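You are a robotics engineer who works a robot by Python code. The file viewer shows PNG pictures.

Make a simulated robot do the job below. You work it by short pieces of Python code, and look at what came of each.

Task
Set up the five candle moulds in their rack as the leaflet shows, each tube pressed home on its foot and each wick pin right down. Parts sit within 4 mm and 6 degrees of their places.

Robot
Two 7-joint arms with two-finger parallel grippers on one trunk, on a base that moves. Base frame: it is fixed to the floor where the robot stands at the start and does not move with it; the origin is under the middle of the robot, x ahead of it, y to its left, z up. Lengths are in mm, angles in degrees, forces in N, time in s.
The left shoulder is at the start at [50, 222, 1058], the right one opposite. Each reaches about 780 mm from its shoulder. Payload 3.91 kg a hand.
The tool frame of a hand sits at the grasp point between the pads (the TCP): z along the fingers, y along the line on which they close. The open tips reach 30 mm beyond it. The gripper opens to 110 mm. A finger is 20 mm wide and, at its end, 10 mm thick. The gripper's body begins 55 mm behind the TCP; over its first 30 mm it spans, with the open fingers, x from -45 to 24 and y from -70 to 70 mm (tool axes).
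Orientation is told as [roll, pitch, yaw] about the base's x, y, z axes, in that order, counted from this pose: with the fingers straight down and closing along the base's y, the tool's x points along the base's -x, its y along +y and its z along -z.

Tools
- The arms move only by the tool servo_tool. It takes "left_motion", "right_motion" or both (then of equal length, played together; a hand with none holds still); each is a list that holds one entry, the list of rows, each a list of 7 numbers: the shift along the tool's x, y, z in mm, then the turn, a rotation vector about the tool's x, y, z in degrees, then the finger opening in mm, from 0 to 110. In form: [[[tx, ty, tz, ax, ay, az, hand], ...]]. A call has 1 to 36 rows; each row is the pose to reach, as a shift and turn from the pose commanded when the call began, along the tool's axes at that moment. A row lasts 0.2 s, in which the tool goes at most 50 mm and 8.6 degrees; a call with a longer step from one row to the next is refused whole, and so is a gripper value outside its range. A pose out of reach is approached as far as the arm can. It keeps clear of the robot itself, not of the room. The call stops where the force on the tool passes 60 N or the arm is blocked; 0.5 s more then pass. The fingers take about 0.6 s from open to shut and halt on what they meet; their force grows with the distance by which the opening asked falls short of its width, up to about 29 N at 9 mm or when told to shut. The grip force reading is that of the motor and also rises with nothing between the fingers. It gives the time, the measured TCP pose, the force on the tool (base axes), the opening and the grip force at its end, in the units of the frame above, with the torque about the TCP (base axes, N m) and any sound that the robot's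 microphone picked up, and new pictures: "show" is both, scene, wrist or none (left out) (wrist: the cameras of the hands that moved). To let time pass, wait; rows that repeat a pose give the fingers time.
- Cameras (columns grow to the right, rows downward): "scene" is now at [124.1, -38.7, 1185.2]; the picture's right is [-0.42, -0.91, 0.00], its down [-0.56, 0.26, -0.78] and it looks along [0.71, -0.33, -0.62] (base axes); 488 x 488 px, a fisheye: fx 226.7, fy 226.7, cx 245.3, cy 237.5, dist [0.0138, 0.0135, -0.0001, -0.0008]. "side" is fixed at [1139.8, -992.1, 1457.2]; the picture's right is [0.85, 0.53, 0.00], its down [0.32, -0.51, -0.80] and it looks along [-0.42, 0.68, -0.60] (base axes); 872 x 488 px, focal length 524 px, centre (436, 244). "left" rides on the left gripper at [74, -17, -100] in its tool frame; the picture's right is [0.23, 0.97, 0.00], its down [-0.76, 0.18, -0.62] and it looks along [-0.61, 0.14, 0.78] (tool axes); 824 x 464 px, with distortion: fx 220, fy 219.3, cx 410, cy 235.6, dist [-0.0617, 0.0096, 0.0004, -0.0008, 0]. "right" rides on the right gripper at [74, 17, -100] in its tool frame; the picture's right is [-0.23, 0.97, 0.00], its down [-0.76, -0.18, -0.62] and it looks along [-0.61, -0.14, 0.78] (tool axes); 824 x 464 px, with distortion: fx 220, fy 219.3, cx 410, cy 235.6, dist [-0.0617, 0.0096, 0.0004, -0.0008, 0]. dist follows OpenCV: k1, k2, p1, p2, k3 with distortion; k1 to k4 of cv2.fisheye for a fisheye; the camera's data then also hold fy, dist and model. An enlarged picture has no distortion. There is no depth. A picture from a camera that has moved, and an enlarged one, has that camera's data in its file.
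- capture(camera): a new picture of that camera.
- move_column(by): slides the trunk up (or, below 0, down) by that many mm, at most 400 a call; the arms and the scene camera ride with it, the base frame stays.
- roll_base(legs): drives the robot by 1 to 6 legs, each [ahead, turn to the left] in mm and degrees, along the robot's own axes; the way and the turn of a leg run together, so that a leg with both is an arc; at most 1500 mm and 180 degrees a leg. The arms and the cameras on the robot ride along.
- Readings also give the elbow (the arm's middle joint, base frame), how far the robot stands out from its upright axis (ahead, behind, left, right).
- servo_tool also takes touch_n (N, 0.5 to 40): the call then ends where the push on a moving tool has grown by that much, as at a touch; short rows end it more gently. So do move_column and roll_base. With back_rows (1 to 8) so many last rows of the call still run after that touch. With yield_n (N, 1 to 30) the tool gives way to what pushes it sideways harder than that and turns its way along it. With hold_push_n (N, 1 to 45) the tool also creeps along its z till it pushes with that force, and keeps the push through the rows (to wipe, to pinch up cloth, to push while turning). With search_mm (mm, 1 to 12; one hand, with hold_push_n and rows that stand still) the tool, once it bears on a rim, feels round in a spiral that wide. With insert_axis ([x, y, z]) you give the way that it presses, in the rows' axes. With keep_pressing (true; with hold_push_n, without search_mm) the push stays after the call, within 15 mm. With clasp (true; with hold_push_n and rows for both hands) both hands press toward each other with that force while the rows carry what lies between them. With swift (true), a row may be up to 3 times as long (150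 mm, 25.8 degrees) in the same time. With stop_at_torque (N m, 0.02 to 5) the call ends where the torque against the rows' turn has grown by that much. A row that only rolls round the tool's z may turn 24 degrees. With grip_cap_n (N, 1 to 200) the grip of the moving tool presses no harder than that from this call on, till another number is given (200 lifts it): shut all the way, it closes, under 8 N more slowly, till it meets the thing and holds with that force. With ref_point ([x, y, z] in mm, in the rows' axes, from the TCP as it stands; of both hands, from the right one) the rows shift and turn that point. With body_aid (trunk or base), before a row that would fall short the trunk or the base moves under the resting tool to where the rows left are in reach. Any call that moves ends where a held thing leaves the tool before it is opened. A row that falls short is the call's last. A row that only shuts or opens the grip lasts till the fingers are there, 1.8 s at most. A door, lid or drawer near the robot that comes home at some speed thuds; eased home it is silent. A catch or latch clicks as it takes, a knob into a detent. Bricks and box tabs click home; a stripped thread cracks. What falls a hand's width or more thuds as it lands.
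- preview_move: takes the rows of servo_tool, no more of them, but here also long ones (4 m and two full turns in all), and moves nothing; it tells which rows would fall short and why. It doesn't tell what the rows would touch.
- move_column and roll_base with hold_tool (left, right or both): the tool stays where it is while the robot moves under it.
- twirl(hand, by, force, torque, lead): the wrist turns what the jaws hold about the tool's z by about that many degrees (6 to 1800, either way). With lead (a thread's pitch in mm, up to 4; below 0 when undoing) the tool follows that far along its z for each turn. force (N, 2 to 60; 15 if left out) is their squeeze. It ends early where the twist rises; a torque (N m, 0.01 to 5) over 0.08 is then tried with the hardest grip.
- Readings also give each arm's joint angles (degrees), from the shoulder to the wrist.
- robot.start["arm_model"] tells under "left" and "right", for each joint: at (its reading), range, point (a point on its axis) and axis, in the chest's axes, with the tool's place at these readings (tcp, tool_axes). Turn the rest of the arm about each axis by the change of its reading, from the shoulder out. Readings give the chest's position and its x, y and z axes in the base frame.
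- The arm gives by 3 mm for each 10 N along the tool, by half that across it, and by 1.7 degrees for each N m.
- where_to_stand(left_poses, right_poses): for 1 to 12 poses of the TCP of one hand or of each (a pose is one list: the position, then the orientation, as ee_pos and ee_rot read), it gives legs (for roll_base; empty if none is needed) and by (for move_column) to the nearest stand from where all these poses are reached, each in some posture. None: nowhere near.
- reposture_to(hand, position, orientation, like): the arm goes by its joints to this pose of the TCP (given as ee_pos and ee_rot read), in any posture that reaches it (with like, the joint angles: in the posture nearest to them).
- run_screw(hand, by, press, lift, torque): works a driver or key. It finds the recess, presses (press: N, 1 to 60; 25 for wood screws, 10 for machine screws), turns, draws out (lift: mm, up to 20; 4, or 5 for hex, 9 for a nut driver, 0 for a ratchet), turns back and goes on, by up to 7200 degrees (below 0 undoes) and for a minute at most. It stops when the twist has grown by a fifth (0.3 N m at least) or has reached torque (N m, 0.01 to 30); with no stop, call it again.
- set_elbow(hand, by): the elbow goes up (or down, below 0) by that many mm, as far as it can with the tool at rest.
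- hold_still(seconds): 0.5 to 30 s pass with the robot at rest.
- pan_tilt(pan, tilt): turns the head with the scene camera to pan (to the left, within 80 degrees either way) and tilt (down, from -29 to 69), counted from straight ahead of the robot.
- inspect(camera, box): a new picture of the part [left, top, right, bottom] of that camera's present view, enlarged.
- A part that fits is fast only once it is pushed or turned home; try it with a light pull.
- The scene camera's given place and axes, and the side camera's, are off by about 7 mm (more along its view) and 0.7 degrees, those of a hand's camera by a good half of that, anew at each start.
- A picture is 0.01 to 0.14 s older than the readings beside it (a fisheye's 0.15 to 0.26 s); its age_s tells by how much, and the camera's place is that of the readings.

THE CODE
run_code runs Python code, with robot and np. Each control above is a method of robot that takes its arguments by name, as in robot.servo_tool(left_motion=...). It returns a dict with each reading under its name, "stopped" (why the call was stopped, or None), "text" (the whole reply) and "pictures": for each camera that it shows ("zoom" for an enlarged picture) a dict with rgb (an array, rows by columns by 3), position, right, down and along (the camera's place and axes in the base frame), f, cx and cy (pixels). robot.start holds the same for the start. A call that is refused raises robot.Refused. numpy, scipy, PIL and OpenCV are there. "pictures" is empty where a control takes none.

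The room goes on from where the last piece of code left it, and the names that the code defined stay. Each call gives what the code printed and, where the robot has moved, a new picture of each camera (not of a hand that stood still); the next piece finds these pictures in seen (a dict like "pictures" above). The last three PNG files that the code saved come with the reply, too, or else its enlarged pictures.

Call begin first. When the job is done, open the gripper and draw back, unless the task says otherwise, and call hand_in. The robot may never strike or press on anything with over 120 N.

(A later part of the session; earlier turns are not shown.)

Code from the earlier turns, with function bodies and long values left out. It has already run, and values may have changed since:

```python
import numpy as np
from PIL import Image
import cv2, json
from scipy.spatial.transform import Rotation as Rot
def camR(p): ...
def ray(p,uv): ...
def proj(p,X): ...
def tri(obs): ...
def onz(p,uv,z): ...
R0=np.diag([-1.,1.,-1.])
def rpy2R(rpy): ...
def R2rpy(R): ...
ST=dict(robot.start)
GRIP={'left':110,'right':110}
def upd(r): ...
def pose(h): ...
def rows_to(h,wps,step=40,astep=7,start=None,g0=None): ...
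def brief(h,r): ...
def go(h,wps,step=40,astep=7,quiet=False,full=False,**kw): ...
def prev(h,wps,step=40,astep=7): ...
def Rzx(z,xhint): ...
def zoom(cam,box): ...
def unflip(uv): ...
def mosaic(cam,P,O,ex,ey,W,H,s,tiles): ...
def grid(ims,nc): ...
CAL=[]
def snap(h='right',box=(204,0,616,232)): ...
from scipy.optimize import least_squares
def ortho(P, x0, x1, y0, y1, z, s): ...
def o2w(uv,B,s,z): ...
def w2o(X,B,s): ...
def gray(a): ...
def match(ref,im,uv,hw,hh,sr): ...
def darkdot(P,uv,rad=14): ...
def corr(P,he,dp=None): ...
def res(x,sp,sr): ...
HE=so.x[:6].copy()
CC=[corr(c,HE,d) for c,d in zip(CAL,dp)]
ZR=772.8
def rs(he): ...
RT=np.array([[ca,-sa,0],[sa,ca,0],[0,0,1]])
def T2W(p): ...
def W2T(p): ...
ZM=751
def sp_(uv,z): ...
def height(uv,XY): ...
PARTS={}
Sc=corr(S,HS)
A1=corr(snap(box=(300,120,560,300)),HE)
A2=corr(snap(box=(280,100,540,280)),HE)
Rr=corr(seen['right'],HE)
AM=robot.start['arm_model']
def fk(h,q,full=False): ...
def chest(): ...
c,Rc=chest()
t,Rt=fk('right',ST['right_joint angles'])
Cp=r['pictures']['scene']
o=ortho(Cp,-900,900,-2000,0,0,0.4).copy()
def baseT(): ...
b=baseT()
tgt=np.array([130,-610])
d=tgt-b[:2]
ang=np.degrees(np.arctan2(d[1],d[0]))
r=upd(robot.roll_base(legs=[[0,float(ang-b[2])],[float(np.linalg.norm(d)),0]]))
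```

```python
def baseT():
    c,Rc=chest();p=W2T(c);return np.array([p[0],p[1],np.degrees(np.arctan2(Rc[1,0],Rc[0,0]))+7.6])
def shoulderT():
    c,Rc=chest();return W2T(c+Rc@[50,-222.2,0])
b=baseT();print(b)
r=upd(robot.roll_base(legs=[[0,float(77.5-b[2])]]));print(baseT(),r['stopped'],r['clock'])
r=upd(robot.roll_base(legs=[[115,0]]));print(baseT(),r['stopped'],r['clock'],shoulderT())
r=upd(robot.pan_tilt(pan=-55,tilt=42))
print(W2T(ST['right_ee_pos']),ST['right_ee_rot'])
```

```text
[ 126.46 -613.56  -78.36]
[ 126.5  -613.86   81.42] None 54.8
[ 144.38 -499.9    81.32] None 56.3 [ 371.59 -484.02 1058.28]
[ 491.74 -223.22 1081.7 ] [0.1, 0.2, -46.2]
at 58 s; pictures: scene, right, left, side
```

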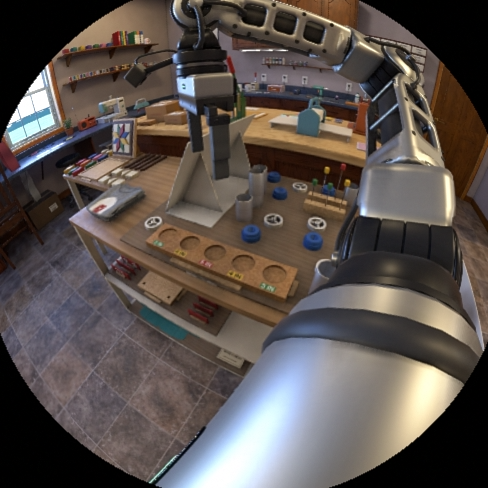

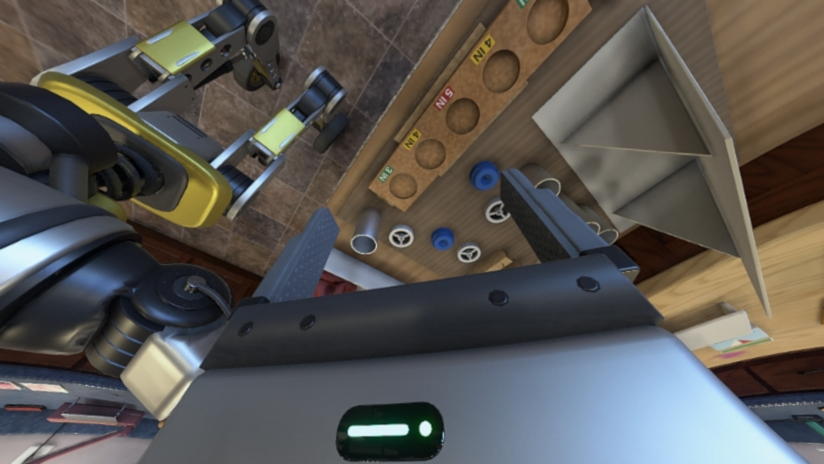

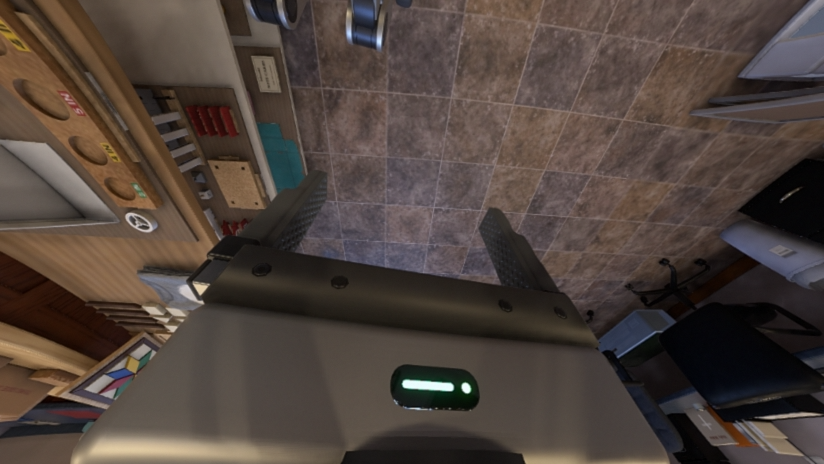

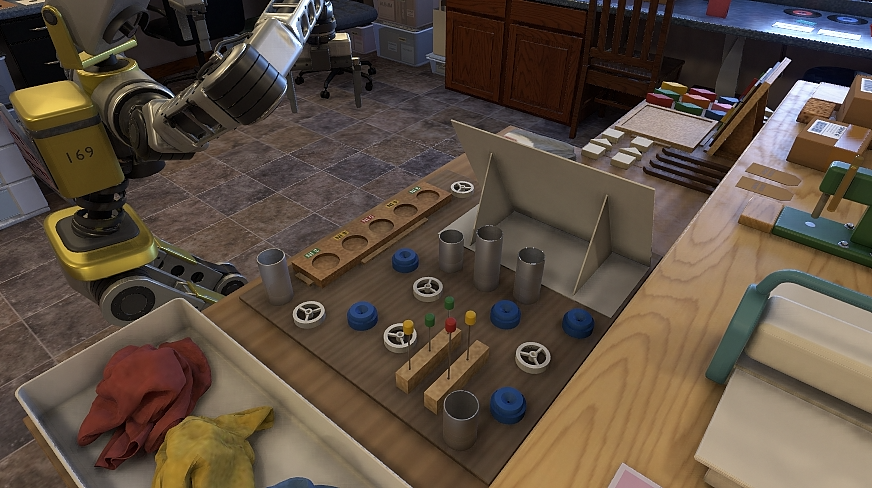

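```python
def Rz(a): return Rot.from_euler('z',a,degrees=True).as_matrix()
def Ry(a): return Rot.from_euler('y',a,degrees=True).as_matrix()
def RTool(yaw,pitch=0): return Rz(yaw)@Ry(pitch)@R0     # table frame; yaw 0: camera on the -u side; pitch>0: fingers lean toward the camera side
def poseT():
    p,R=pose('right');return W2T(p),RT.T@R
def boxpts(lo,hi,d=5):
    ax=[np.linspace(a,b,max(2,int(np.ceil((b-a)/d))+1)) for a,b in zip(lo,hi)]
    G_=np.stack(np.meshgrid(*ax,indexing='ij'),-1).reshape(-1,3)
    return G_[((G_==lo)|(G_==hi)).any(1)]
def sph(c,r,n=200):
    i=np.arange(n)+.5;ph=np.arccos(1-2*i/n);th=np.pi*(1+5**.5)*i
    return np.array(c)+r*np.c_[np.cos(th)*np.sin(ph),np.sin(th)*np.sin(ph),np.cos(ph)]
def cylpts(r,z0,z1):
    return np.array([[r*np.cos(a),r*np.sin(a),z] for a in np.linspace(0,2*np.pi,40,endpoint=False) for z in np.linspace(z0,z1,10)])
BODY={'body':boxpts([-24,-70,-118],[24,70,-55],6),'box':boxpts([-45,-20,-108],[-24,20,-56],6),'wrist':np.r_[cylpts(42,-190,-118),sph([0,0,-190],58,300)],'cam':sph([84,19,-113],29)}
def handpts(w):
    f=np.r_[boxpts([-10,w/2,15],[10,w/2+10,30]),boxpts([-10,w/2,-55],[10,w/2+17,15])]
    return dict(BODY,fing=np.r_[f,f*[1,-1,1]])
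def sd_cyl(P,c,r,z0,z1):
    a=np.hypot(P[:,0]-c[0],P[:,1]-c[1])-r;b=np.maximum(z0-P[:,2],P[:,2]-z1)
    return np.minimum(np.maximum(a,b),0)+np.hypot(np.maximum(a,0),np.maximum(b,0))
def sd_box(P,lo,hi):
    q=np.maximum(np.array(lo)-P,P-np.array(hi));return np.minimum(q.max(1),0)+np.linalg.norm(np.maximum(q,0),axis=1)
from scipy.spatial import cKDTree
lp=[[u,-44+t*148,1020-t*266] for u in np.arange(656,1084,4) for t in np.linspace(0,1,80)]
lp+=[[u,v,z] for u in(744,997) for v in np.arange(-78,100,4) for z in np.arange(752,975,4) if v>=-78+(z-752)*60/220 and v<=-44+(1020-z)/266*148]
LEAF=cKDTree(np.array(lp,float))
OBS={}
for n,p in PARTS.items():
    OBS[n]={'f':(p[:2],27.5,ZM,ZM+30),'w':(p[:2],29.5,ZM,ZM+20),'t':(p[:2],25.5,ZM,p[2]),'p':(p[:2],8.5,ZM,p[2]+2)}[n[0]]
BOX={'b1':([874,-459,ZM],[900,-316,784]),'b2':([934,-459,ZM],[960,-316,784]),'rack':([501,-374,ZM],[592,38,773]),'table':([452,-900,0],[1100,500,ZM]),'counter':([1110,-1000,0],[1800,1200,960]),'tub':([470,-900,ZM],[1100,-600,855]),'lbase':([656,-92,ZM],[1082,105,755])}
def clear(p,R,w,skip=(),top=3,extra=None):
    out=[]
    H=handpts(w)
    if extra is not None: H['held']=extra
    for k,pts in H.items():
        P=pts@R.T+p
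        for n,o in OBS.items():
            if n not in skip: out.append((sd_cyl(P,*o).min(),k,n))
        for n,o in BOX.items():
            if n not in skip: out.append((sd_box(P,*o).min(),k,n))
        out.append((LEAF.query(P,distance_upper_bound=150)[0].min(),k,'leaf'))
    out.sort();return [(round(float(a),1),b,c) for a,b,c in out[:top]]
def arm_clear():
    c,Rc=chest();t,Rt,pts,axs=fk('right',ST['right_joint angles'],True);P=W2T(c+pts@Rc.T);out=[]
    for nm,a,b,rad in[('upper',P[1],P[3],68),('fore',P[3],P[5],50)]:
        Q=a+(b-a)*np.linspace(0,1,20)[:,None]
        out+=[(sd_cyl(Q,*o).min()-rad,nm,n) for n,o in OBS.items()]+[(sd_box(Q,*o).min()-rad,nm,n) for n,o in BOX.items()]+[(LEAF.query(Q)[0].min()-rad,nm,'leaf')]
    out.sort();return (round(float(out[0][0])),)+out[0][1:]
CMD=[None]
def cmd():
    if CMD[0] is None: CMD[0]=poseT()
    return CMD[0]
def yawpitch(R):
    M=R@R0;e=Rot.from_matrix(M).as_euler('xyz',degrees=True);return e[::-1]
def path_rows(wps,step,astep):
    return rows_to('right',wps,step,astep,start=cmd())
def check(wps,skip=(),extra=None):
    rows,g=path_rows(wps,15,6);p0,Ra=cmd();worst=(999,)
    for rw in rows:
        c=clear(p0+Ra@rw[:3],Ra@Rot.from_rotvec(np.radians(rw[3:6])).as_matrix(),rw[6],skip,1,extra)[0]
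        if c[0]<worst[0]: worst=c
    return worst
def report(r,tag=''):
    p,R=poseT()
    print(tag,'T',p.round(1),'ypr',yawpitch(R).round(1),'F',W2T(r['right_ft_force']).round(1),'M',W2T(r['right_wrist_torque']).round(2),'w',r['right_width'],'gf',r['right_finger_force'],'arm',arm_clear(),'stop',r['stopped'],[l for l in r['text'].split('\n') if ':' not in l or 'sound' in l or 'heard' in l or 'short' in l])
HELD=[None]
def mv(wps,step=35,astep=7,skip=(),minc=8,quiet=False,pv=True,**kw):
    c=check(wps,skip,HELD[0])
    if c[0]<minc: raise Exception(f'clearance {c}')
    rows,g=path_rows(wps,step,astep)
    if pv:
        t=robot.preview_move(right_motion=[rows[:36]])['text']
        if 'every row' not in t: raise Exception(t)
    assert len(rows)<=36,len(rows)
    p0,Ra=cmd()
    r=upd(robot.servo_tool(right_motion=[rows],**kw));GRIP['right']=g
    if r['stopped'] or 'hold_push_n' in kw or 'yield_n' in kw: CMD[0]=None
    else:
        pe=p0+Ra@rows[-1][:3];Re=Ra@Rot.from_rotvec(np.radians(rows[-1][3:6])).as_matrix()
        pm,Rm=poseT()
        CMD[0]=(pe,Re) if np.linalg.norm(pm-pe)<6 else None
    if not quiet: report(r,f'[{c}]')
    return r
def toT(P):
    Q=dict(P)
    for k in('position','right','down','along'): Q[k]=W2T(P[k])
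    return Q
def shot(box=(204,0,616,232)):
    Zz=zoom('right',box);Q=toT(corr(Zz,HE));Q['raw']=Zz
    Q['tcp'],Q['R']=poseT();Q['cmd']=cmd();Q['q']=ST['right_joint angles'];Q['chest']=chest()
    return Q
SV=[]
for p,y,pit in[([560,-230,940],0,0),([600,-210,900],-45,0),([600,-230,880],-90,0),([640,-270,900],-180,0),([700,-380,950],-180,0),([680,-330,930],-120,0)]:
    mv([(p,RTool(y,pit))]);upd(robot.hold_still(seconds=.5));SV.append(shot());print(SV[-1]['cmd'][0]-SV[-1]['tcp'],ST['right_joint angles'])
Image.fromarray(grid([c['rgb'] for c in SV],2)).save('a.png')
```

```text
[(136.5, 'fing', 'tA')] T [ 562.1 -227.9  939.1] ypr [-0.2 -0.2 -0.1] F [-0.6  0.4  0.5] M [ 0.02 -0.03  0.01] w 109.7 gf 0.0 arm (157, 'upper', 'tA') stop None []
[-2.06 -2.24  0.9 ] [-25.0, 96.9, 36.0, 120.4, -79.2, 96.2, -64.3]
[(84.5, 'fing', 'tB')] T [ 600.9 -210.7  899.4] ypr [-44.9  -0.3  -0.1] F [-0.8  0.9 -0.4] M [0.01 0.02 0.01] w 109.7 gf 0.1 arm (137, 'fore', 'leaf') stop None []
[-0.76  0.8   0.5 ] [-33.8, 97.0, 35.4, 112.5, -84.2, 89.4, -27.5]
[(69.0, 'fing', 'f1')] T [ 600.1 -230.5  877.5] ypr [-89.9   0.    0. ] F [ 0.6 -0.  -0.7] M [ 0.   -0.01  0.  ] w 109.7 gf 0.0 arm (144, 'upper', 'tA') stop None []
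[-0.05  0.46  2.6 ] [-31.2, 90.2, 32.5, 116.4, -89.2, 91.1, 17.6]
[(70.3, 'fing', 'f1')] T [ 640.5 -269.5  898.6] ypr [-179.8    0.    -0.3] F [ 0.5  0.2 -0.4] M [-0.01  0.01 -0.01] w 109.7 gf 0.1 arm (83, 'upper', 'tub') stop None []
[-0.35 -0.62  1.5 ] [-24.9, 74.7, 40.9, 116.2, -96.4, 109.4, 97.7]
[(94.6, 'fing', 'f1')] T [ 698.2 -378.1  948.6] ypr [-179.6    0.1    0. ] F [0.4 0.1 0.6] M [0.02 0.02 0.  ] w 109.7 gf 0.2 arm (91, 'upper', 'tub') stop None []
[ 1.89 -2.11  1.5 ] [-65.9, 63.8, 91.7, 114.4, -90.2, 115.6, 79.0]
[(119.0, 'fing', 'f2')] T [ 682.1 -327.2  930.1] ypr [-119.7   -0.2    0.2] F [-0.2  0.2 -0.2] M [ 0.01  0.01 -0.02] w 109.7 gf 0.0 arm (89, 'upper', 'tub') stop None []
[-1.98 -2.72 -0.2 ] [-56.7, 70.5, 78.1, 114.4, -92.0, 112.5, 26.7]
at 73 s; pictures: scene, right, side, a.png
```

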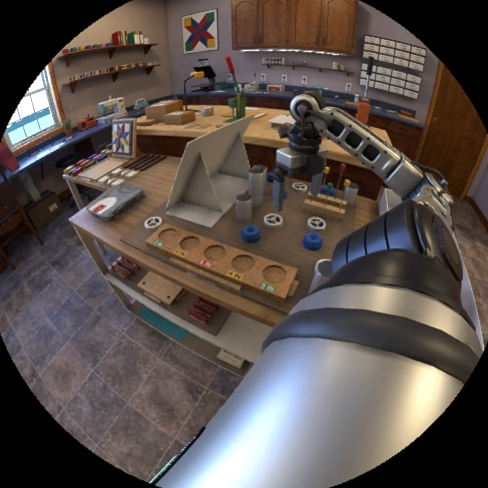

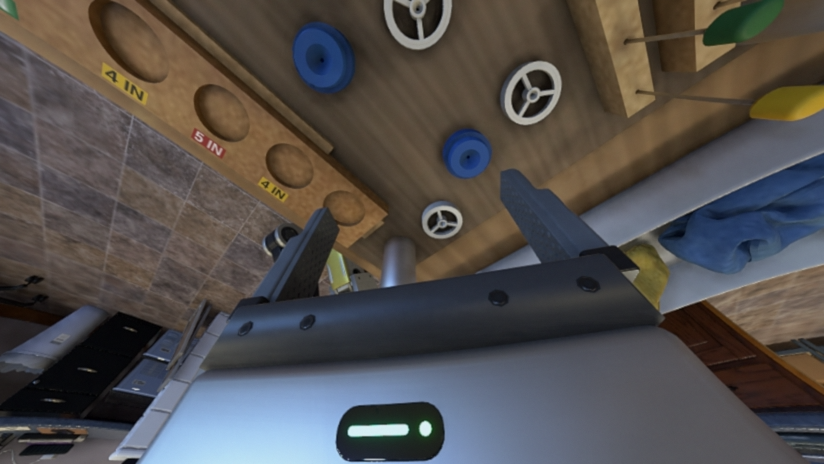

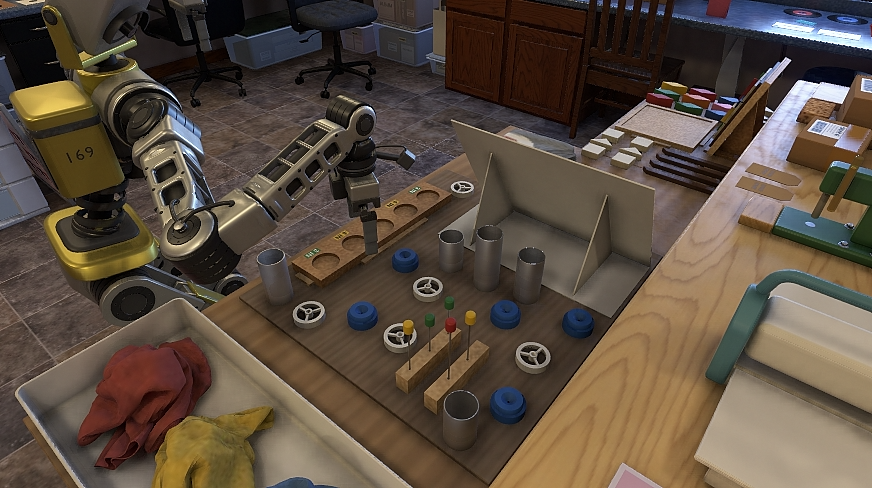

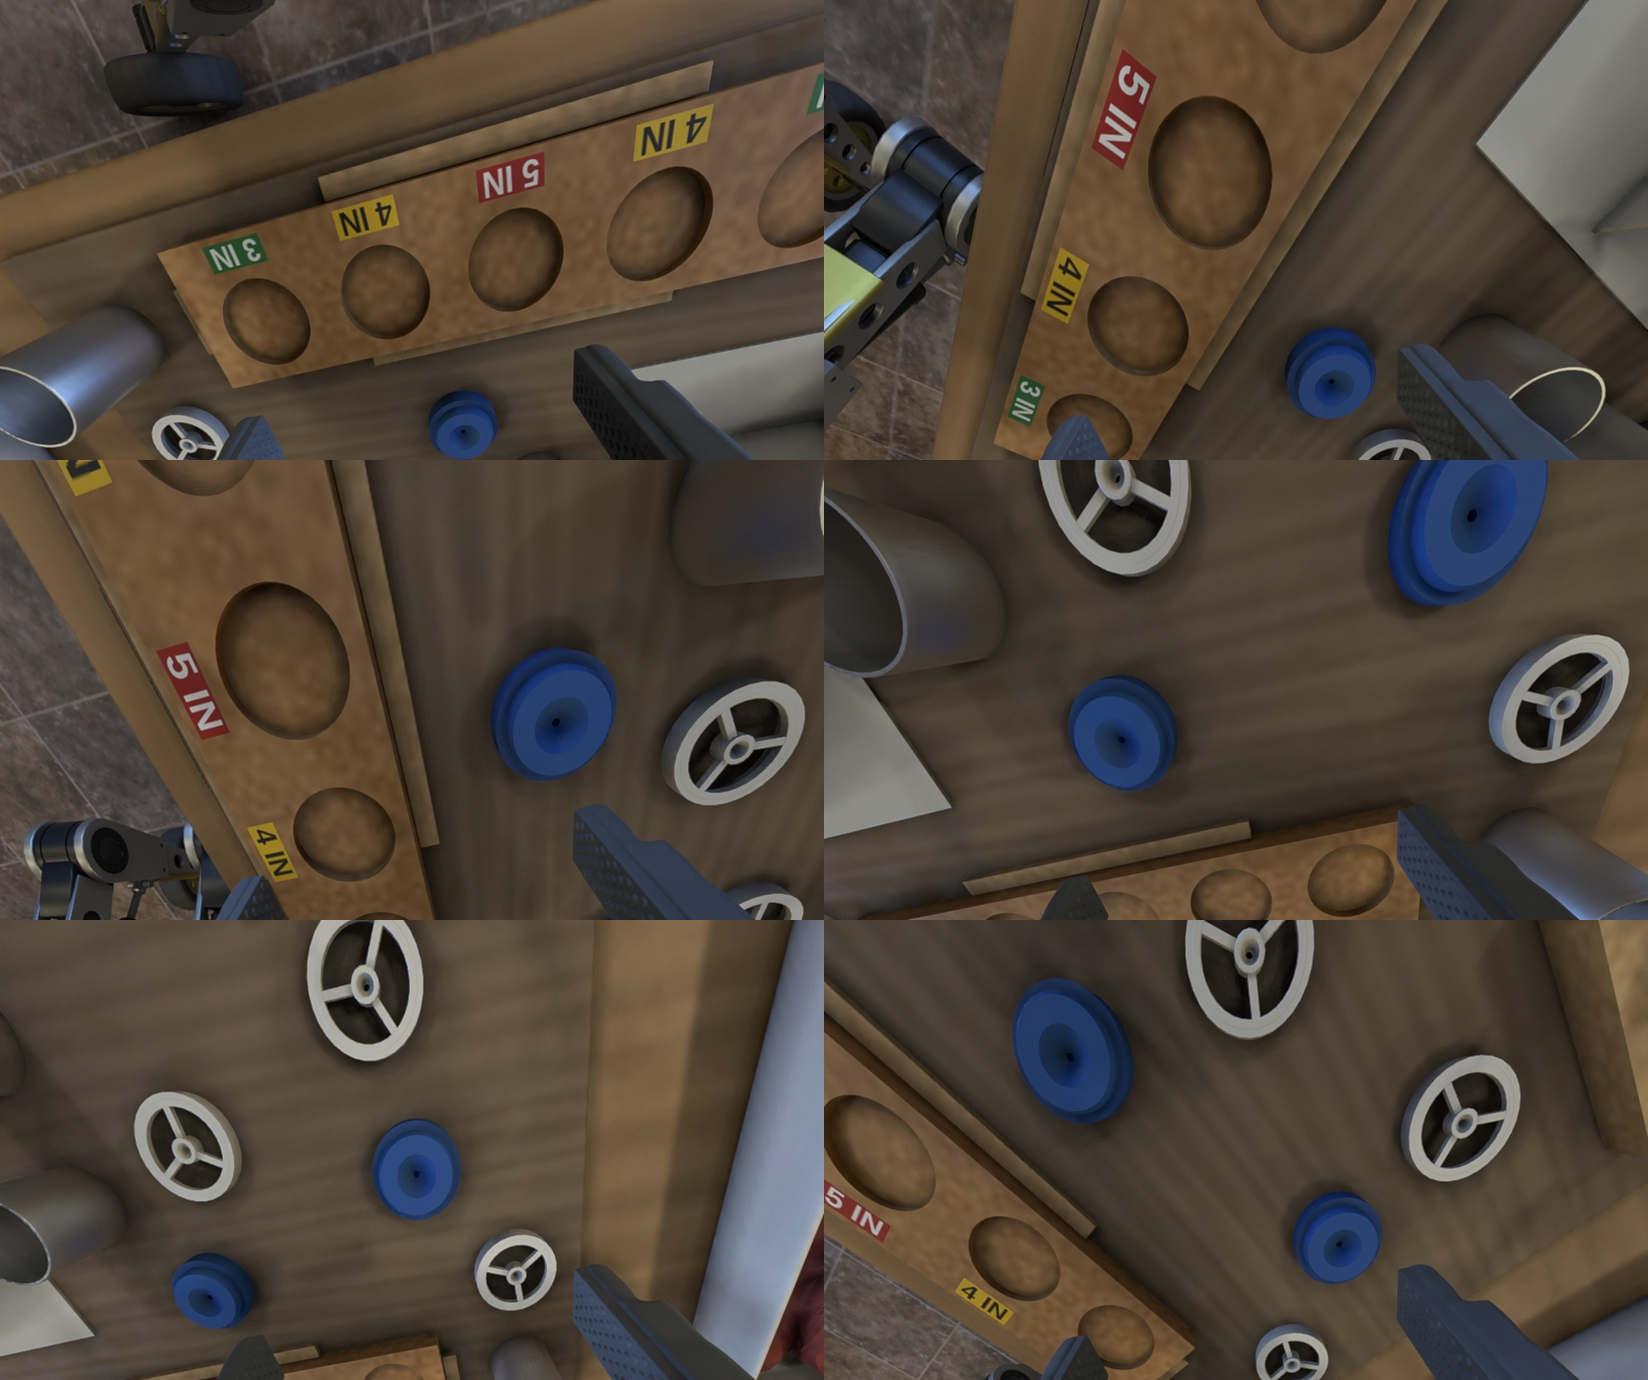

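```python
BT=(470,620,-400,60);sT=3
CCT=[toT(c) for c in CC]
REFT=ortho(CCT[6],*BT,ZR,sT);GREFT=gray(REFT)
LP=[o2w(np.round(w2o([512.8,-328.2+80*k+dv,0],BT,sT)),BT,sT,ZR) for k in range(5) for dv in(-8,8)]
def labobs(P,thr=0.9,sr=18):
    o=ortho(P,*BT,ZR,sT);g=gray(o);out=[]
    for i,X in enumerate(LP):
        uv=w2o(X,BT,sT);m,sc=match(GREFT,g,uv,30,25,sr)
        if m is None or sc<thr: continue
        u,v=int(m[0]),int(m[1])
        if (o[v-25:v+26,u-30:u+31].sum(2)==0).any(): continue
        out.append((i,proj(P,o2w(m,BT,sT,ZR)),(m-uv)/sT))
    return out
ALL=[toT(c) for c in CAL]+[toT(c['raw']) for c in SV];ALLC=CCT+SV
TR={}
for k,P in enumerate(ALLC):
    ob=labobs(P);print(k,[i for i,_,_ in ob],np.mean([d for _,_,d in ob],0) if ob else '')
    for i,uv,d in ob: TR.setdefault(i,[]).append((k,uv))
    for n in('f1','f2'):
        if n=='f1' and k<9 and k in(1,2): continue
        if n=='f2' and k not in(4,5,7,12,13,14): continue
        d=darkdot(P,proj(P,PARTS[n]),10)
        if d is not None: TR.setdefault(n,[]).append((k,d))
keys=list(TR);X0=np.array([tri([(ALLC[k],uv) for k,uv in TR[n]])[0] for n in keys]);N=len(ALL)
def res2(x):
    he=x[:6];off=x[6:9];dp=x[9:9+6*N].reshape(-1,6).copy();X=x[9+6*N:].reshape(-1,3)
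    d2=dp.copy();d2[9:,:3]+=off
    cs=[corr(c,he,d) for c,d in zip(ALL,d2)]
    o=[(proj(cs[k],X[i])-uv)/0.25 for i,n in enumerate(keys) for k,uv in TR[n]]
    return np.r_[np.concatenate(o),(dp[:,:3]/.8).ravel(),(dp[:,3:]/.08).ravel(),he[:3]/3,he[3:]/.3,off/3]
so2=least_squares(res2,np.r_[HE,np.zeros(3+6*N),X0.ravel()],loss='soft_l1')
n=sum(len(t) for t in TR.values())*2
print('he',so2.x[:9],'rms',.25*np.sqrt(np.mean(so2.fun[:n]**2)),'max',.25*abs(so2.fun[:n]).max(),np.sqrt(np.diag(np.linalg.inv(so2.jac.T@so2.jac))[:9]))
DP=so2.x[9:9+6*N].reshape(-1,6);print(DP[9:]);XX=dict(zip(keys,so2.x[9+6*N:].reshape(-1,3)))
for k in XX: print(k,XX[k])
a=zoom('side',(300,90,460,270))['rgb'];b=zoom('scene',(250,85,350,205))['rgb']
Image.fromarray(grid([a,b],2)).save('a.png')
```

```text
0 [0, 1, 2, 3, 4, 5, 6, 7, 8, 9] [-0.01  0.05]
1 [0, 1] [0.02 0.09]
2 [0, 1, 2, 3] [0.06 0.06]
3 [0, 1, 2, 3] [0.06 0.03]
4 [0, 1, 2, 3, 4, 5, 6, 7] [-0.01  0.05]
5 [0, 1, 2, 3, 4, 5, 6, 7, 8] [-0.02 -0.02]
6 [0, 1, 2, 3, 4, 5, 6, 7, 8, 9] [-0.  0.]
7 [2, 3, 4, 5, 6, 7] [-0.06  0.03]
8 [0, 1, 2, 3, 4, 5, 6, 7, 8, 9] [0.04 0.04]
9 [0, 1, 2, 3, 4, 5, 6, 7] [-0.15 -1.  ]
10 [0, 1, 2, 3, 4, 5] [ 1.42 -1.02]
11 [2, 3, 4, 5] [ 0.29 -0.52]
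12 [] 
13 [] 
14 [2, 3, 4, 5] [-2.05  0.32]
he [-1.48  1.66  4.07  0.1   0.04 -0.18 -0.8  -0.23  0.24] rms 0.05702111656934745 max 0.577144542316816 [0.45 1.37 1.8  0.06 0.12 0.14 0.65 0.55 0.68]
[[ 0.01 -0.22 -0.42 -0.01  0.01 -0.09]
 [-0.51  0.76  0.09  0.03 -0.   -0.08]
 [-0.08  0.27  0.54  0.    0.02  0.04]
 [ 0.27 -0.02  0.14 -0.01 -0.01 -0.09]
 [ 0.46 -0.09  0.08  0.   -0.02  0.03]
 [-0.22 -0.64 -0.41 -0.02 -0.    0.07]]
0 [ 513.29 -335.9   773.97]
1 [ 513.25 -320.03  773.99]
2 [ 513.12 -256.56  774.01]
3 [ 513.06 -240.68  774.01]
4 [ 512.97 -177.18  774.15]
5 [ 512.92 -161.31  774.11]
6 [512.74 -97.79 774.12]
7 [512.74 -81.93 774.16]
8 [512.51 -18.44 774.23]
9 [512.51  -2.61 774.26]
f1 [ 672.47 -212.75  770.75]
f2 [ 720.24 -384.07  770.39]
at 73 s; pictures: a.png
```

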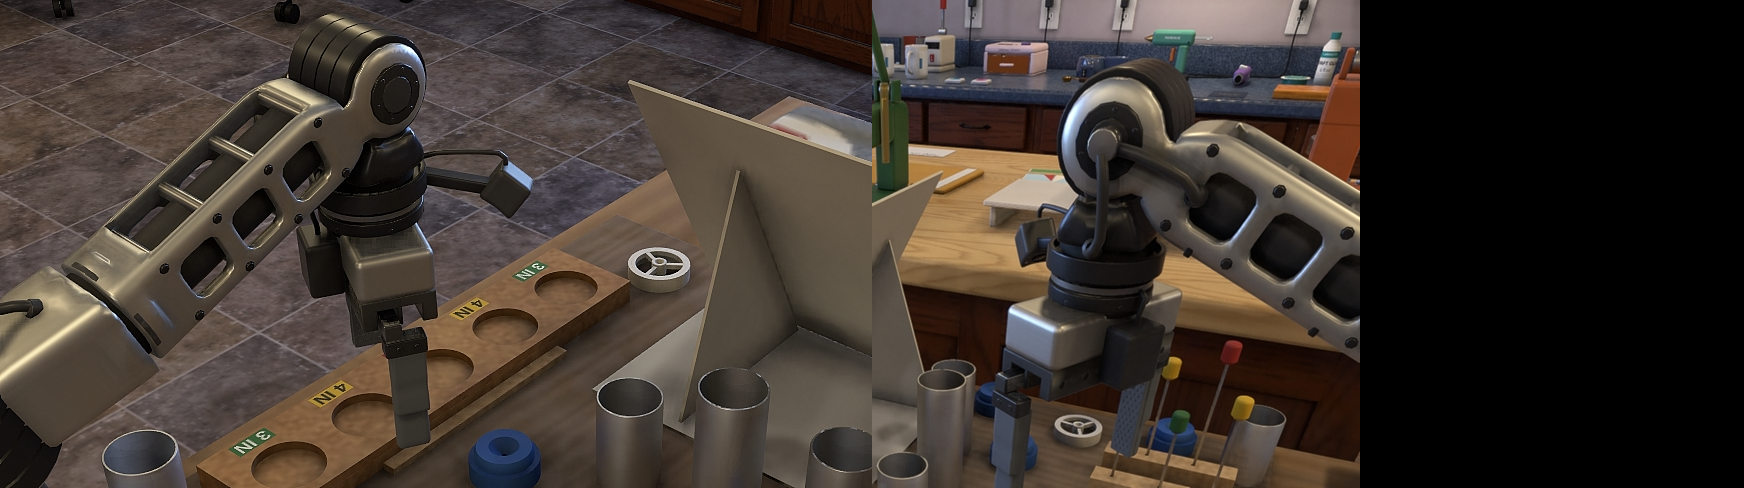

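```python
from scipy.ndimage import map_coordinates, gaussian_filter1d
HE=so2.x[:6].copy();OFF=so2.x[6:9].copy();ZR=774.1
d2=DP.copy();d2[9:,:3]+=OFF
VW=[corr(c,HE,d) for c,d in zip(ALL,d2)]
def basis(n):
    n=np.array(n,float);n/=np.linalg.norm(n);a=np.cross(n,[0,1,0]) if abs(n[1])<.9 else np.cross(n,[1,0,0]);a/=np.linalg.norm(a)
    a=-a if a[0]<0 else a
    return a,np.cross(n,a),n
def circ(c,r,ang,n=(0,0,1)):
    a,b,_=basis(n);return np.array(c,float)+np.multiply.outer(r*np.cos(ang),a)+np.multiply.outer(r*np.sin(ang),b)
def chan(P,ch):
    im=P['rgb'].astype(np.float32)
    return {'g':im.mean(2),'b':im[...,2]-im[...,0],'B':im[...,2],'r':im[...,0]-im[...,2],'lg':40*np.log(im.mean(2)+8),'h':100*(im[...,2]-im[...,0])/(im.sum(2)+20)}[ch]
def edges(P,c,r,ch,pol,w=2.0,n=(0,0,1),ang=None,thr=2,sm=1.0):
    # pol +1: brighter outside, -1: brighter inside, 'ridge': bright line
    ang=np.linspace(0,2*np.pi,90,endpoint=False) if ang is None else ang
    g=cv2.GaussianBlur(chan(P,ch),(0,0),sm);ds=np.linspace(-w,w,41);out=[]
    for a in ang:
        X=np.array([circ(c,r+d,a,n) for d in(ds[0],ds[-1])]);e=proj(P,X)
        if e.min()<2 or e[:,0].max()>g.shape[1]-3 or e[:,1].max()>g.shape[0]-3: continue
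        uv=e[0]+(e[1]-e[0])*np.linspace(0,1,41)[:,None];v=map_coordinates(g,[uv[:,1],uv[:,0]],order=1)
        stp=np.linalg.norm(e[1]-e[0])/40
        v=gaussian_filter1d(v,1.2,mode='nearest')
        sc=(v-np.median(v))/4 if pol=='ridge' else pol*np.gradient(v)/stp
        i=sc.argmax()
        if i<2 or i>38 or sc[i]<thr: continue
        t=i+0.5*(sc[i-1]-sc[i+1])/(sc[i-1]-2*sc[i]+sc[i+1]-1e-9)
        out.append(e[0]+(e[1]-e[0])*t/40)
    return np.array(out).reshape(-1,2)
def radres(P,uv,c,r,n=(0,0,1)):
    v=np.atleast_2d(ray(P,uv));n=np.array(n,float);n/=np.linalg.norm(n);o=P['position']
    X=o+v*(((c-o)@n)/(v@n))[:,None];return np.linalg.norm(X-c,axis=1)-r
def fitc(Ps,c,r,ch,pol,free='xy',ws=(3,1.5,0.8),n=(0,0,1),angf=None,thr=2,verbose=True):
    x=np.r_[c,r].astype(float);idx=['xyzr'.index(k) for k in free]
    for w in ws:
        E=[edges(P,x[:3],x[3],ch,pol,w,n,angf(P,x[:3]) if angf else None,thr) for P in Ps]
        def f(y):
            z=x.copy();z[idx]=y;return np.concatenate([radres(P,e,z[:3],z[3],n) for P,e in zip(Ps,E) if len(e)])
        s_=least_squares(f,x[idx],loss='cauchy',f_scale=0.2);x[idx]=s_.x
    if verbose: print('  fit',x,'n',[len(e) for e in E],'med',np.median(abs(s_.fun)).round(2),'inl',(abs(s_.fun)<.4).sum())
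    return x,E
def draw(P,circles,pts=(),sc=1):
    im=cv2.resize(P['rgb'],None,fx=sc,fy=sc,interpolation=cv2.INTER_CUBIC).copy()
    for cc in circles:
        uv=proj(P,circ(cc[0],cc[1],np.linspace(0,2*np.pi,48,endpoint=False),cc[2] if len(cc)>2 else (0,0,1)))
        for q in uv: cv2.circle(im,tuple(int(round((t+.5)*sc-.5)) for t in np.clip(q,-1e4,1e4)),1,(255,0,0),-1)
    for q in pts: cv2.circle(im,tuple(int(round((t+.5)*sc-.5)) for t in np.clip(q,-1e4,1e4)),1,(0,255,0),-1)
    return im
print('pockets')
POCK=[]
for k in range(5):
    vs=[VW[i] for i in([0,6,7,8,5,9] if k<2 else [0,4,5,6,8,9,10])]
    x,E=fitc(vs,[552,-10.5-79.4*k,ZR],28,'lg',+1,'xyr',thr=1);POCK.append(x)
fv=[VW[i] for i in(9,10,11,12,13,14,4,3)]
f1=XX['f1']
print('foot funnel rim');x,E=fitc(fv,[f1[0],f1[1],781],12.5,'B',+1,'xyzr',thr=1)
print('foot top');x2,E=fitc(fv,[f1[0],f1[1],x[2]],21.5,'B',-1,'xyr',ws=(2,1,.8),thr=1)
print('spider');wv=[VW[i] for i in(11,13,14,4,3,1)]
xw,E=fitc(wv,[*PARTS['w2'][:2],766],22,'g',+1,'xyzr',thr=3)
xw2,E=fitc(wv,xw[:3],29,'g',-1,'xyr',thr=3)
print('tube A');xt,E=fitc([VW[i] for i in(0,2,6,8)],PARTS['tA'],24.8,'g','ridge','xyzr')
ims=[draw(VW[11],[(POCK[2][:3],POCK[2][3]),(x[:3],x[3]),(x2[:3],x2[3]),(xw[:3],xw[3]),(xw2[:3],xw2[3])],sc=2)]
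Image.fromarray(ims[0]).save('a.png')
```

```text
pockets
  fit [556.1   -1.25 774.1   28.32] n [90, 90, 90, 90, 43, 48] med 0.19 inl 358
  fit [556.21 -82.96 774.1   28.41] n [90, 90, 90, 90, 90, 90] med 0.18 inl 451
  fit [ 556.27 -164.67  774.1    28.37] n [90, 90, 90, 90, 90, 90, 90] med 0.16 inl 542
  fit [ 556.36 -246.46  774.1    28.41] n [90, 90, 90, 90, 90, 90, 90] med 0.16 inl 575
  fit [ 556.41 -328.32  774.1    28.43] n [90, 90, 90, 90, 90, 90, 61] med 0.17 inl 546
foot funnel rim
  fit [ 672.49 -212.72  779.8    11.79] n [68, 69, 66, 76, 90, 70, 90, 72] med 0.14 inl 497
foot top
  fit [ 672.58 -212.56  779.8    22.01] n [68, 76, 81, 90, 90, 90, 88, 86] med 0.23 inl 466
spider
  fit [ 763.35 -246.6   765.56   22.2 ] n [86, 86, 53, 87, 87, 90] med 0.17 inl 421
  fit [ 763.36 -246.69  765.56   29.22] n [90, 90, 54, 90, 90, 90] med 0.14 inl 457
tube A
  fit [ 549.47 -442.8   853.1    24.39] n [55, 67, 33, 67] med 0.07 inl 220
at 73 s; pictures: a.png
```

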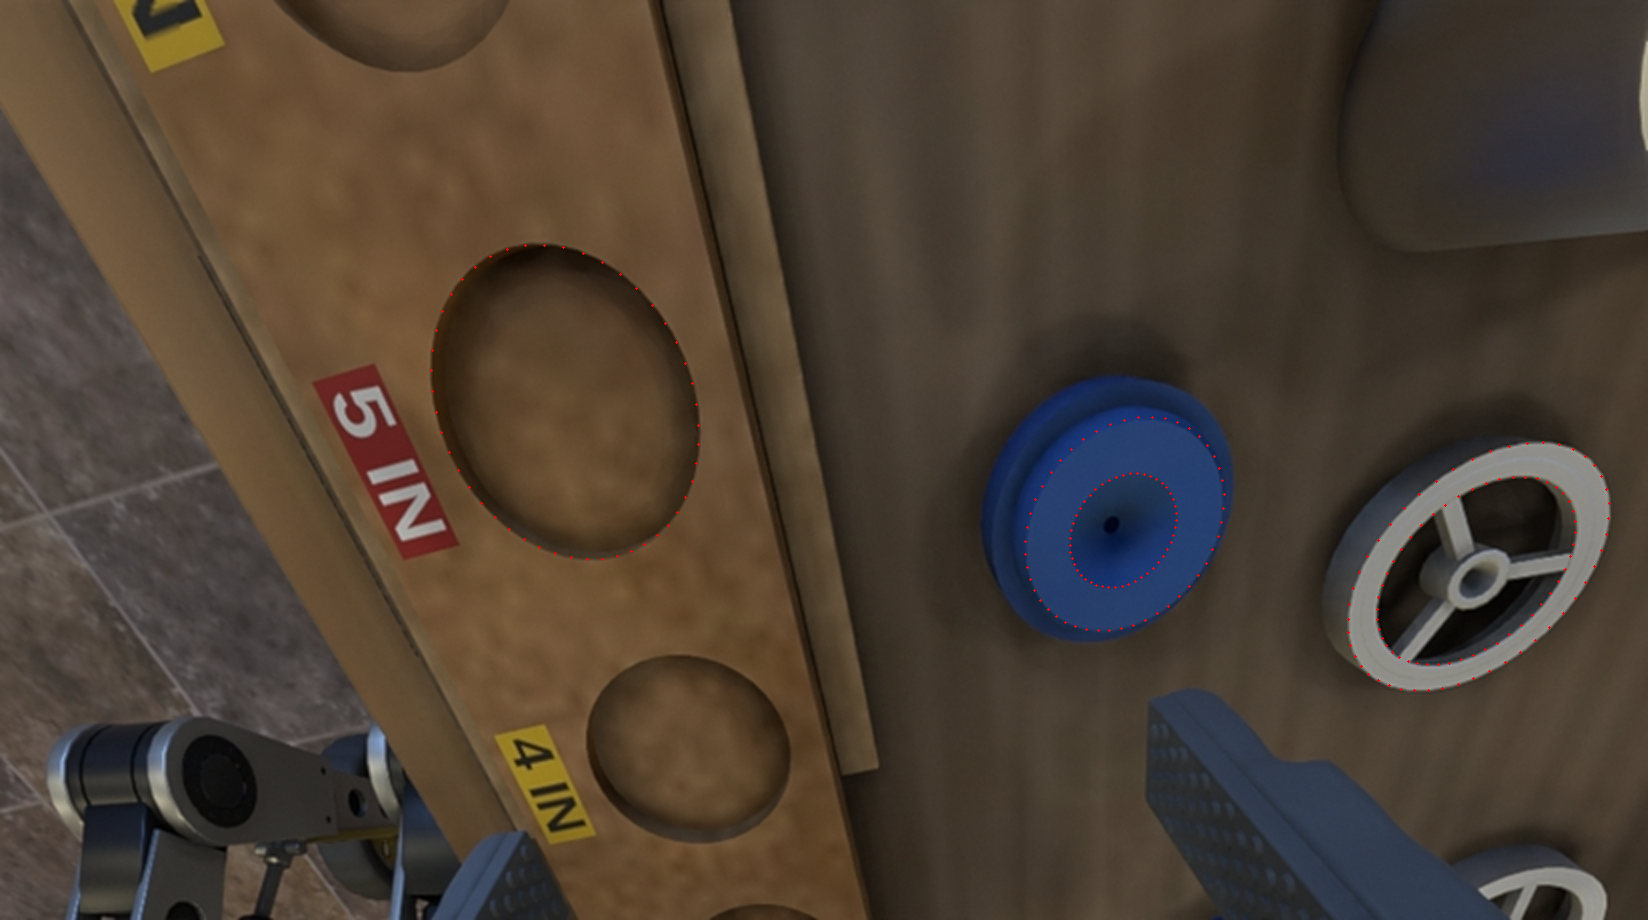

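```python
f2=XX['f2']
mv([([665,-345,840],RTool(-100,0))]);upd(robot.hold_still(seconds=.5))
Pn=shot((0,0,824,464))
def full():
    r=robot.capture(camera='right');P=r['pictures']['right'];return toT(corr(P,HE))
def around(X,half=40,P=None,asp=1.0):
    P=full() if P is None else P
    X=np.array(X,float).reshape(-1,3)
    Q=(X[:,None,:]+np.array([[half,0,0],[-half,0,0],[0,half,0],[0,-half,0]])).reshape(-1,3)
    uv=proj(P,Q);lo=uv.min(0);hi=uv.max(0)
    return shot((max(0,lo[0]),max(0,lo[1]),min(824,hi[0]),min(464,hi[1])))
Pz=around([f2[0],f2[1],766],40)
x,E=fitc([Pz],[f2[0],f2[1],779.8],11.8,'B',+1,'xyr',thr=1)
c=x[:2]
im=draw(Pz,[([*c,779.8],22),([*c,769.5],27),([*c,751.5],27),([*c,769.5],23.8)],sc=2)
Image.fromarray(im).save('a.png')
a=zoom('side',(480,380,540,430))['rgb'];Image.fromarray(cv2.resize(a,None,fx=1.5,fy=1.5)).save('b.png')
```

```text
[(29.0, 'fing', 'f2')] T [ 664.8 -343.3  840. ] ypr [-99.8  -0.2   0.2] F [-0.2 -0.7 -0.6] M [0.02 0.01 0.01] w 109.7 gf 0.1 arm (50, 'upper', 'tub') stop None []
  fit [ 720.04 -383.01  779.8    11.69] n [61] med 0.06 inl 53
at 75 s; pictures: scene, right, side, a.png, b.png
```

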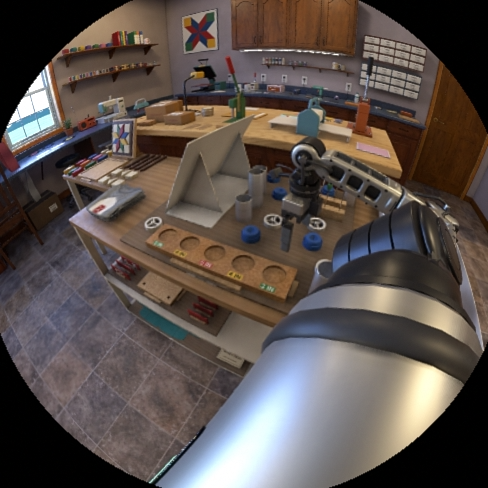

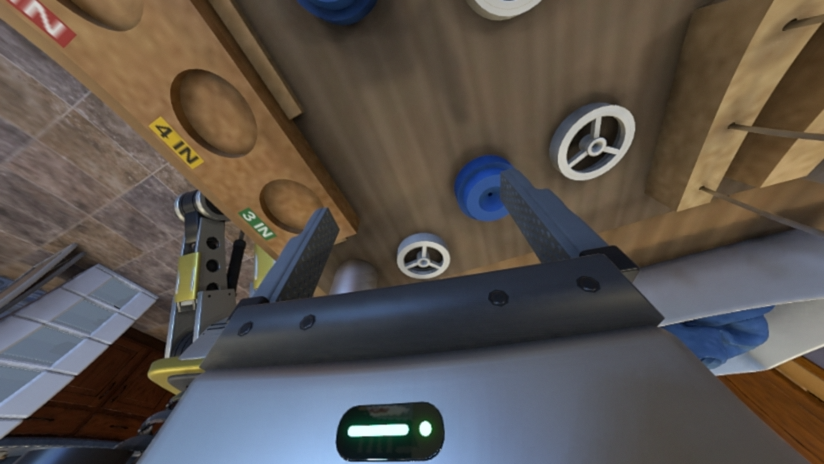

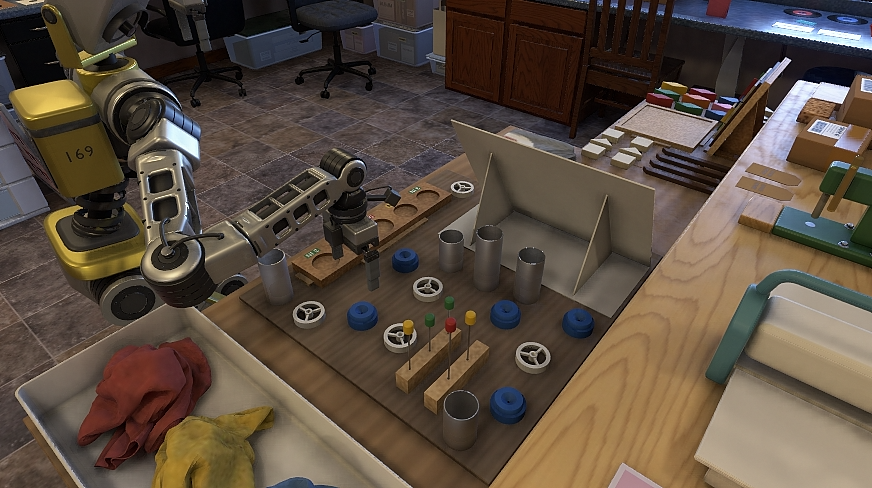

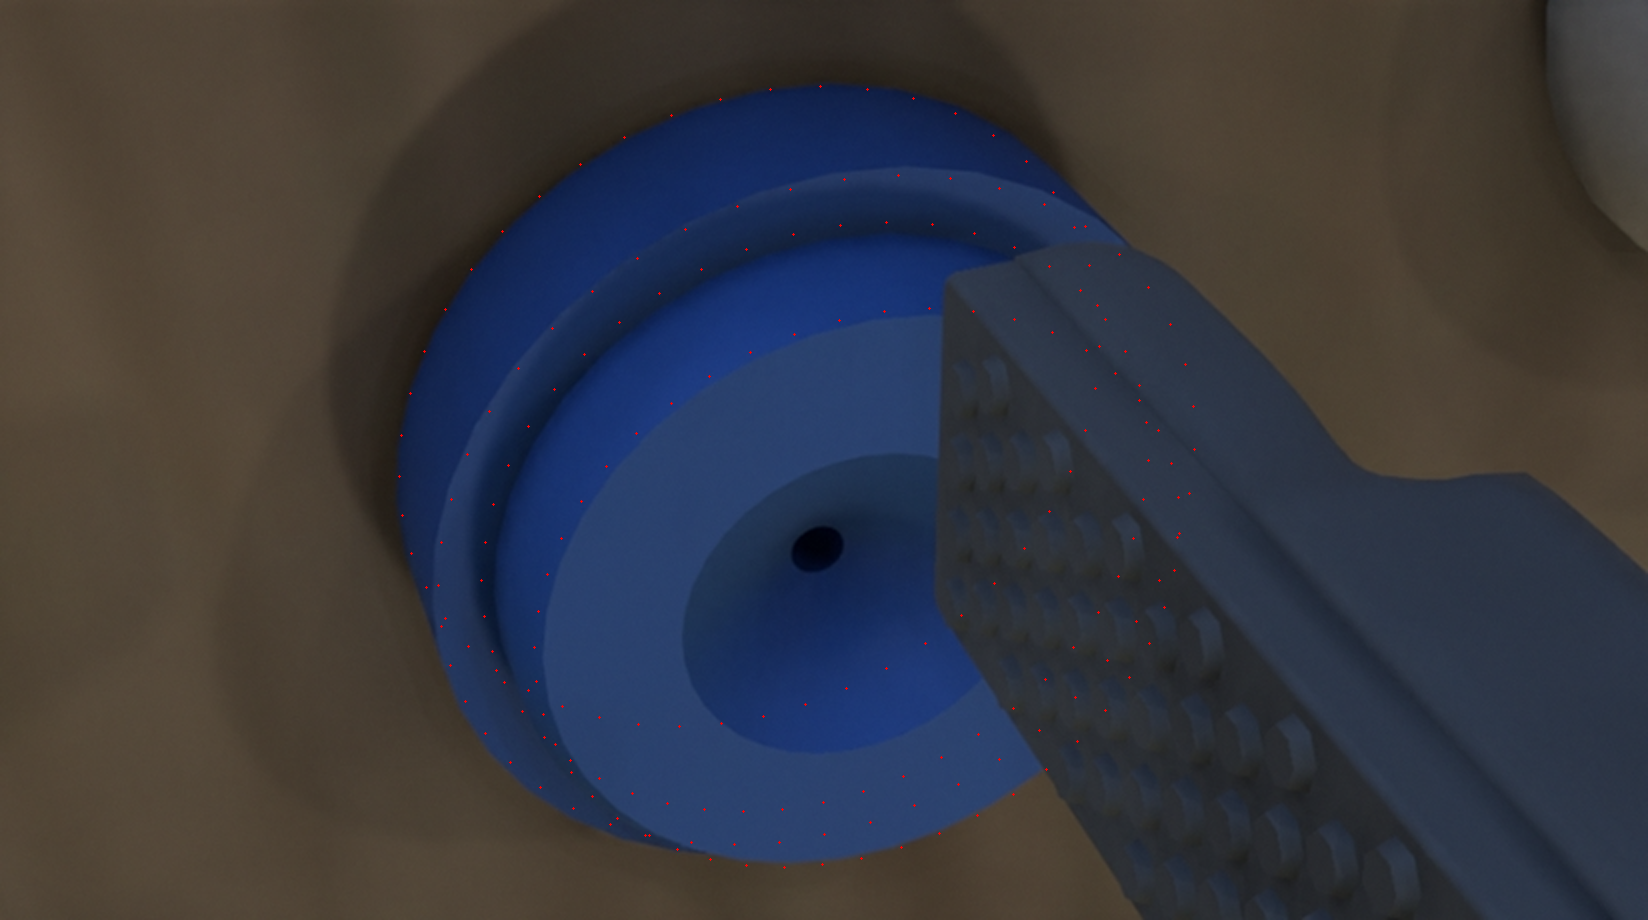

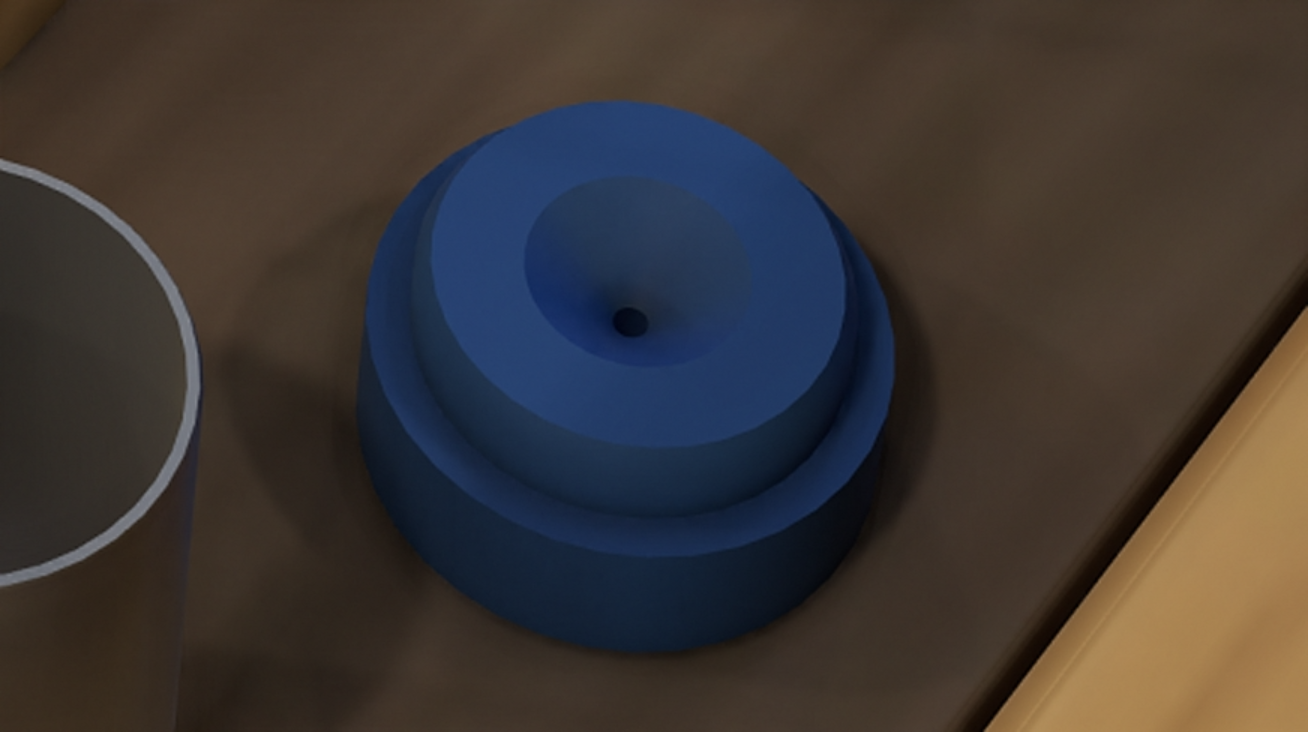

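```python
mv([([650,-290,870],RTool(-90,0))])
r=upd(robot.set_elbow(hand='right',by=150));report(r);print(W2T(ST['right_elbow']),ST['right_joint angles'])
# nominal camera in the tool frame, averaged over all pictures
allp=[(toT(c),W2T(c['tcp']),RT.T@c['R']) for c in CAL]+[(toT(c['raw']),c['tcp'],c['R']) for c in SV]
Rct=Rot.from_matrix([R.T@camR(P) for P,p,R in allp]).mean().as_matrix();print(Rct.T, np.mean([R.T@(P['position']-p) for P,p,R in allp],0))
def toolcam(P,he=None):
    Q=dict(P);Q['position']=np.array([74.,17,-100]);Q['right'],Q['down'],Q['along']=Rct.T
    return corr(Q,HE if he is None else he)
ims=[];FZ=[]
for w in(110,50):
    mv([(None,None,w)]*3,quiet=True);upd(robot.hold_still(seconds=.5));ww=ST['right_width'];print(ww)
    Pf=toolcam(full())
    for sg in(1,-1):
        uv=proj(Pf,[0,sg*ww/2,28]);Pq=toolcam(shot((uv[0]-40,uv[1]-30,uv[0]+40,uv[1]+30)))
        pts=proj(Pq,[[10,sg*ww/2,30],[-10,sg*ww/2,30],[10,sg*ww/2,20],[-10,sg*ww/2,20]]);FZ.append((Pq,sg*ww/2));print(pts[:2])
        im=Pq['rgb'].copy();im=np.clip(im*1.6,0,255).astype(np.uint8)
        for q in pts: cv2.circle(im,(int(round(q[0])),int(round(q[1]))),2,(255,0,0),-1)
        ims.append(im)
Image.fromarray(grid(ims,2)).save('a.png')
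```

```text
[(35.4, 'fing', 'f2')] T [ 651.  -288.   869.5] ypr [-90.   -0.2   0.1] F [ 0.8 -0.7  0.3] M [0.03 0.03 0.03] w 109.7 gf 0.1 arm (86, 'upper', 'tub') stop None []
 T [ 650.9 -287.6  869.4] ypr [-90.    0.1   0.1] F [ 0.2 -0.4  0.3] M [ 0.   -0.01  0.  ] w 109.7 gf 0.1 arm (103, 'upper', 'tub') stop None []
[ 654.94 -573.82 1024.7 ] [-61.6, 75.5, 67.2, 117.1, -94.0, 97.4, 5.0]
[[-0.23  0.97 -0.  ]
 [-0.76 -0.18 -0.62]
 [-0.61 -0.14  0.78]] [  74.01   17.04 -100.65]
109.7
[[401.77 115.95]
 [397.34 330.08]]
[[374.8  127.98]
 [467.9  304.77]]
50.4
[[391.84 119.38]
 [418.07 325.33]]
[[385.99 127.35]
 [457.29 315.59]]
at 79 s; pictures: scene, right, side, a.png
```

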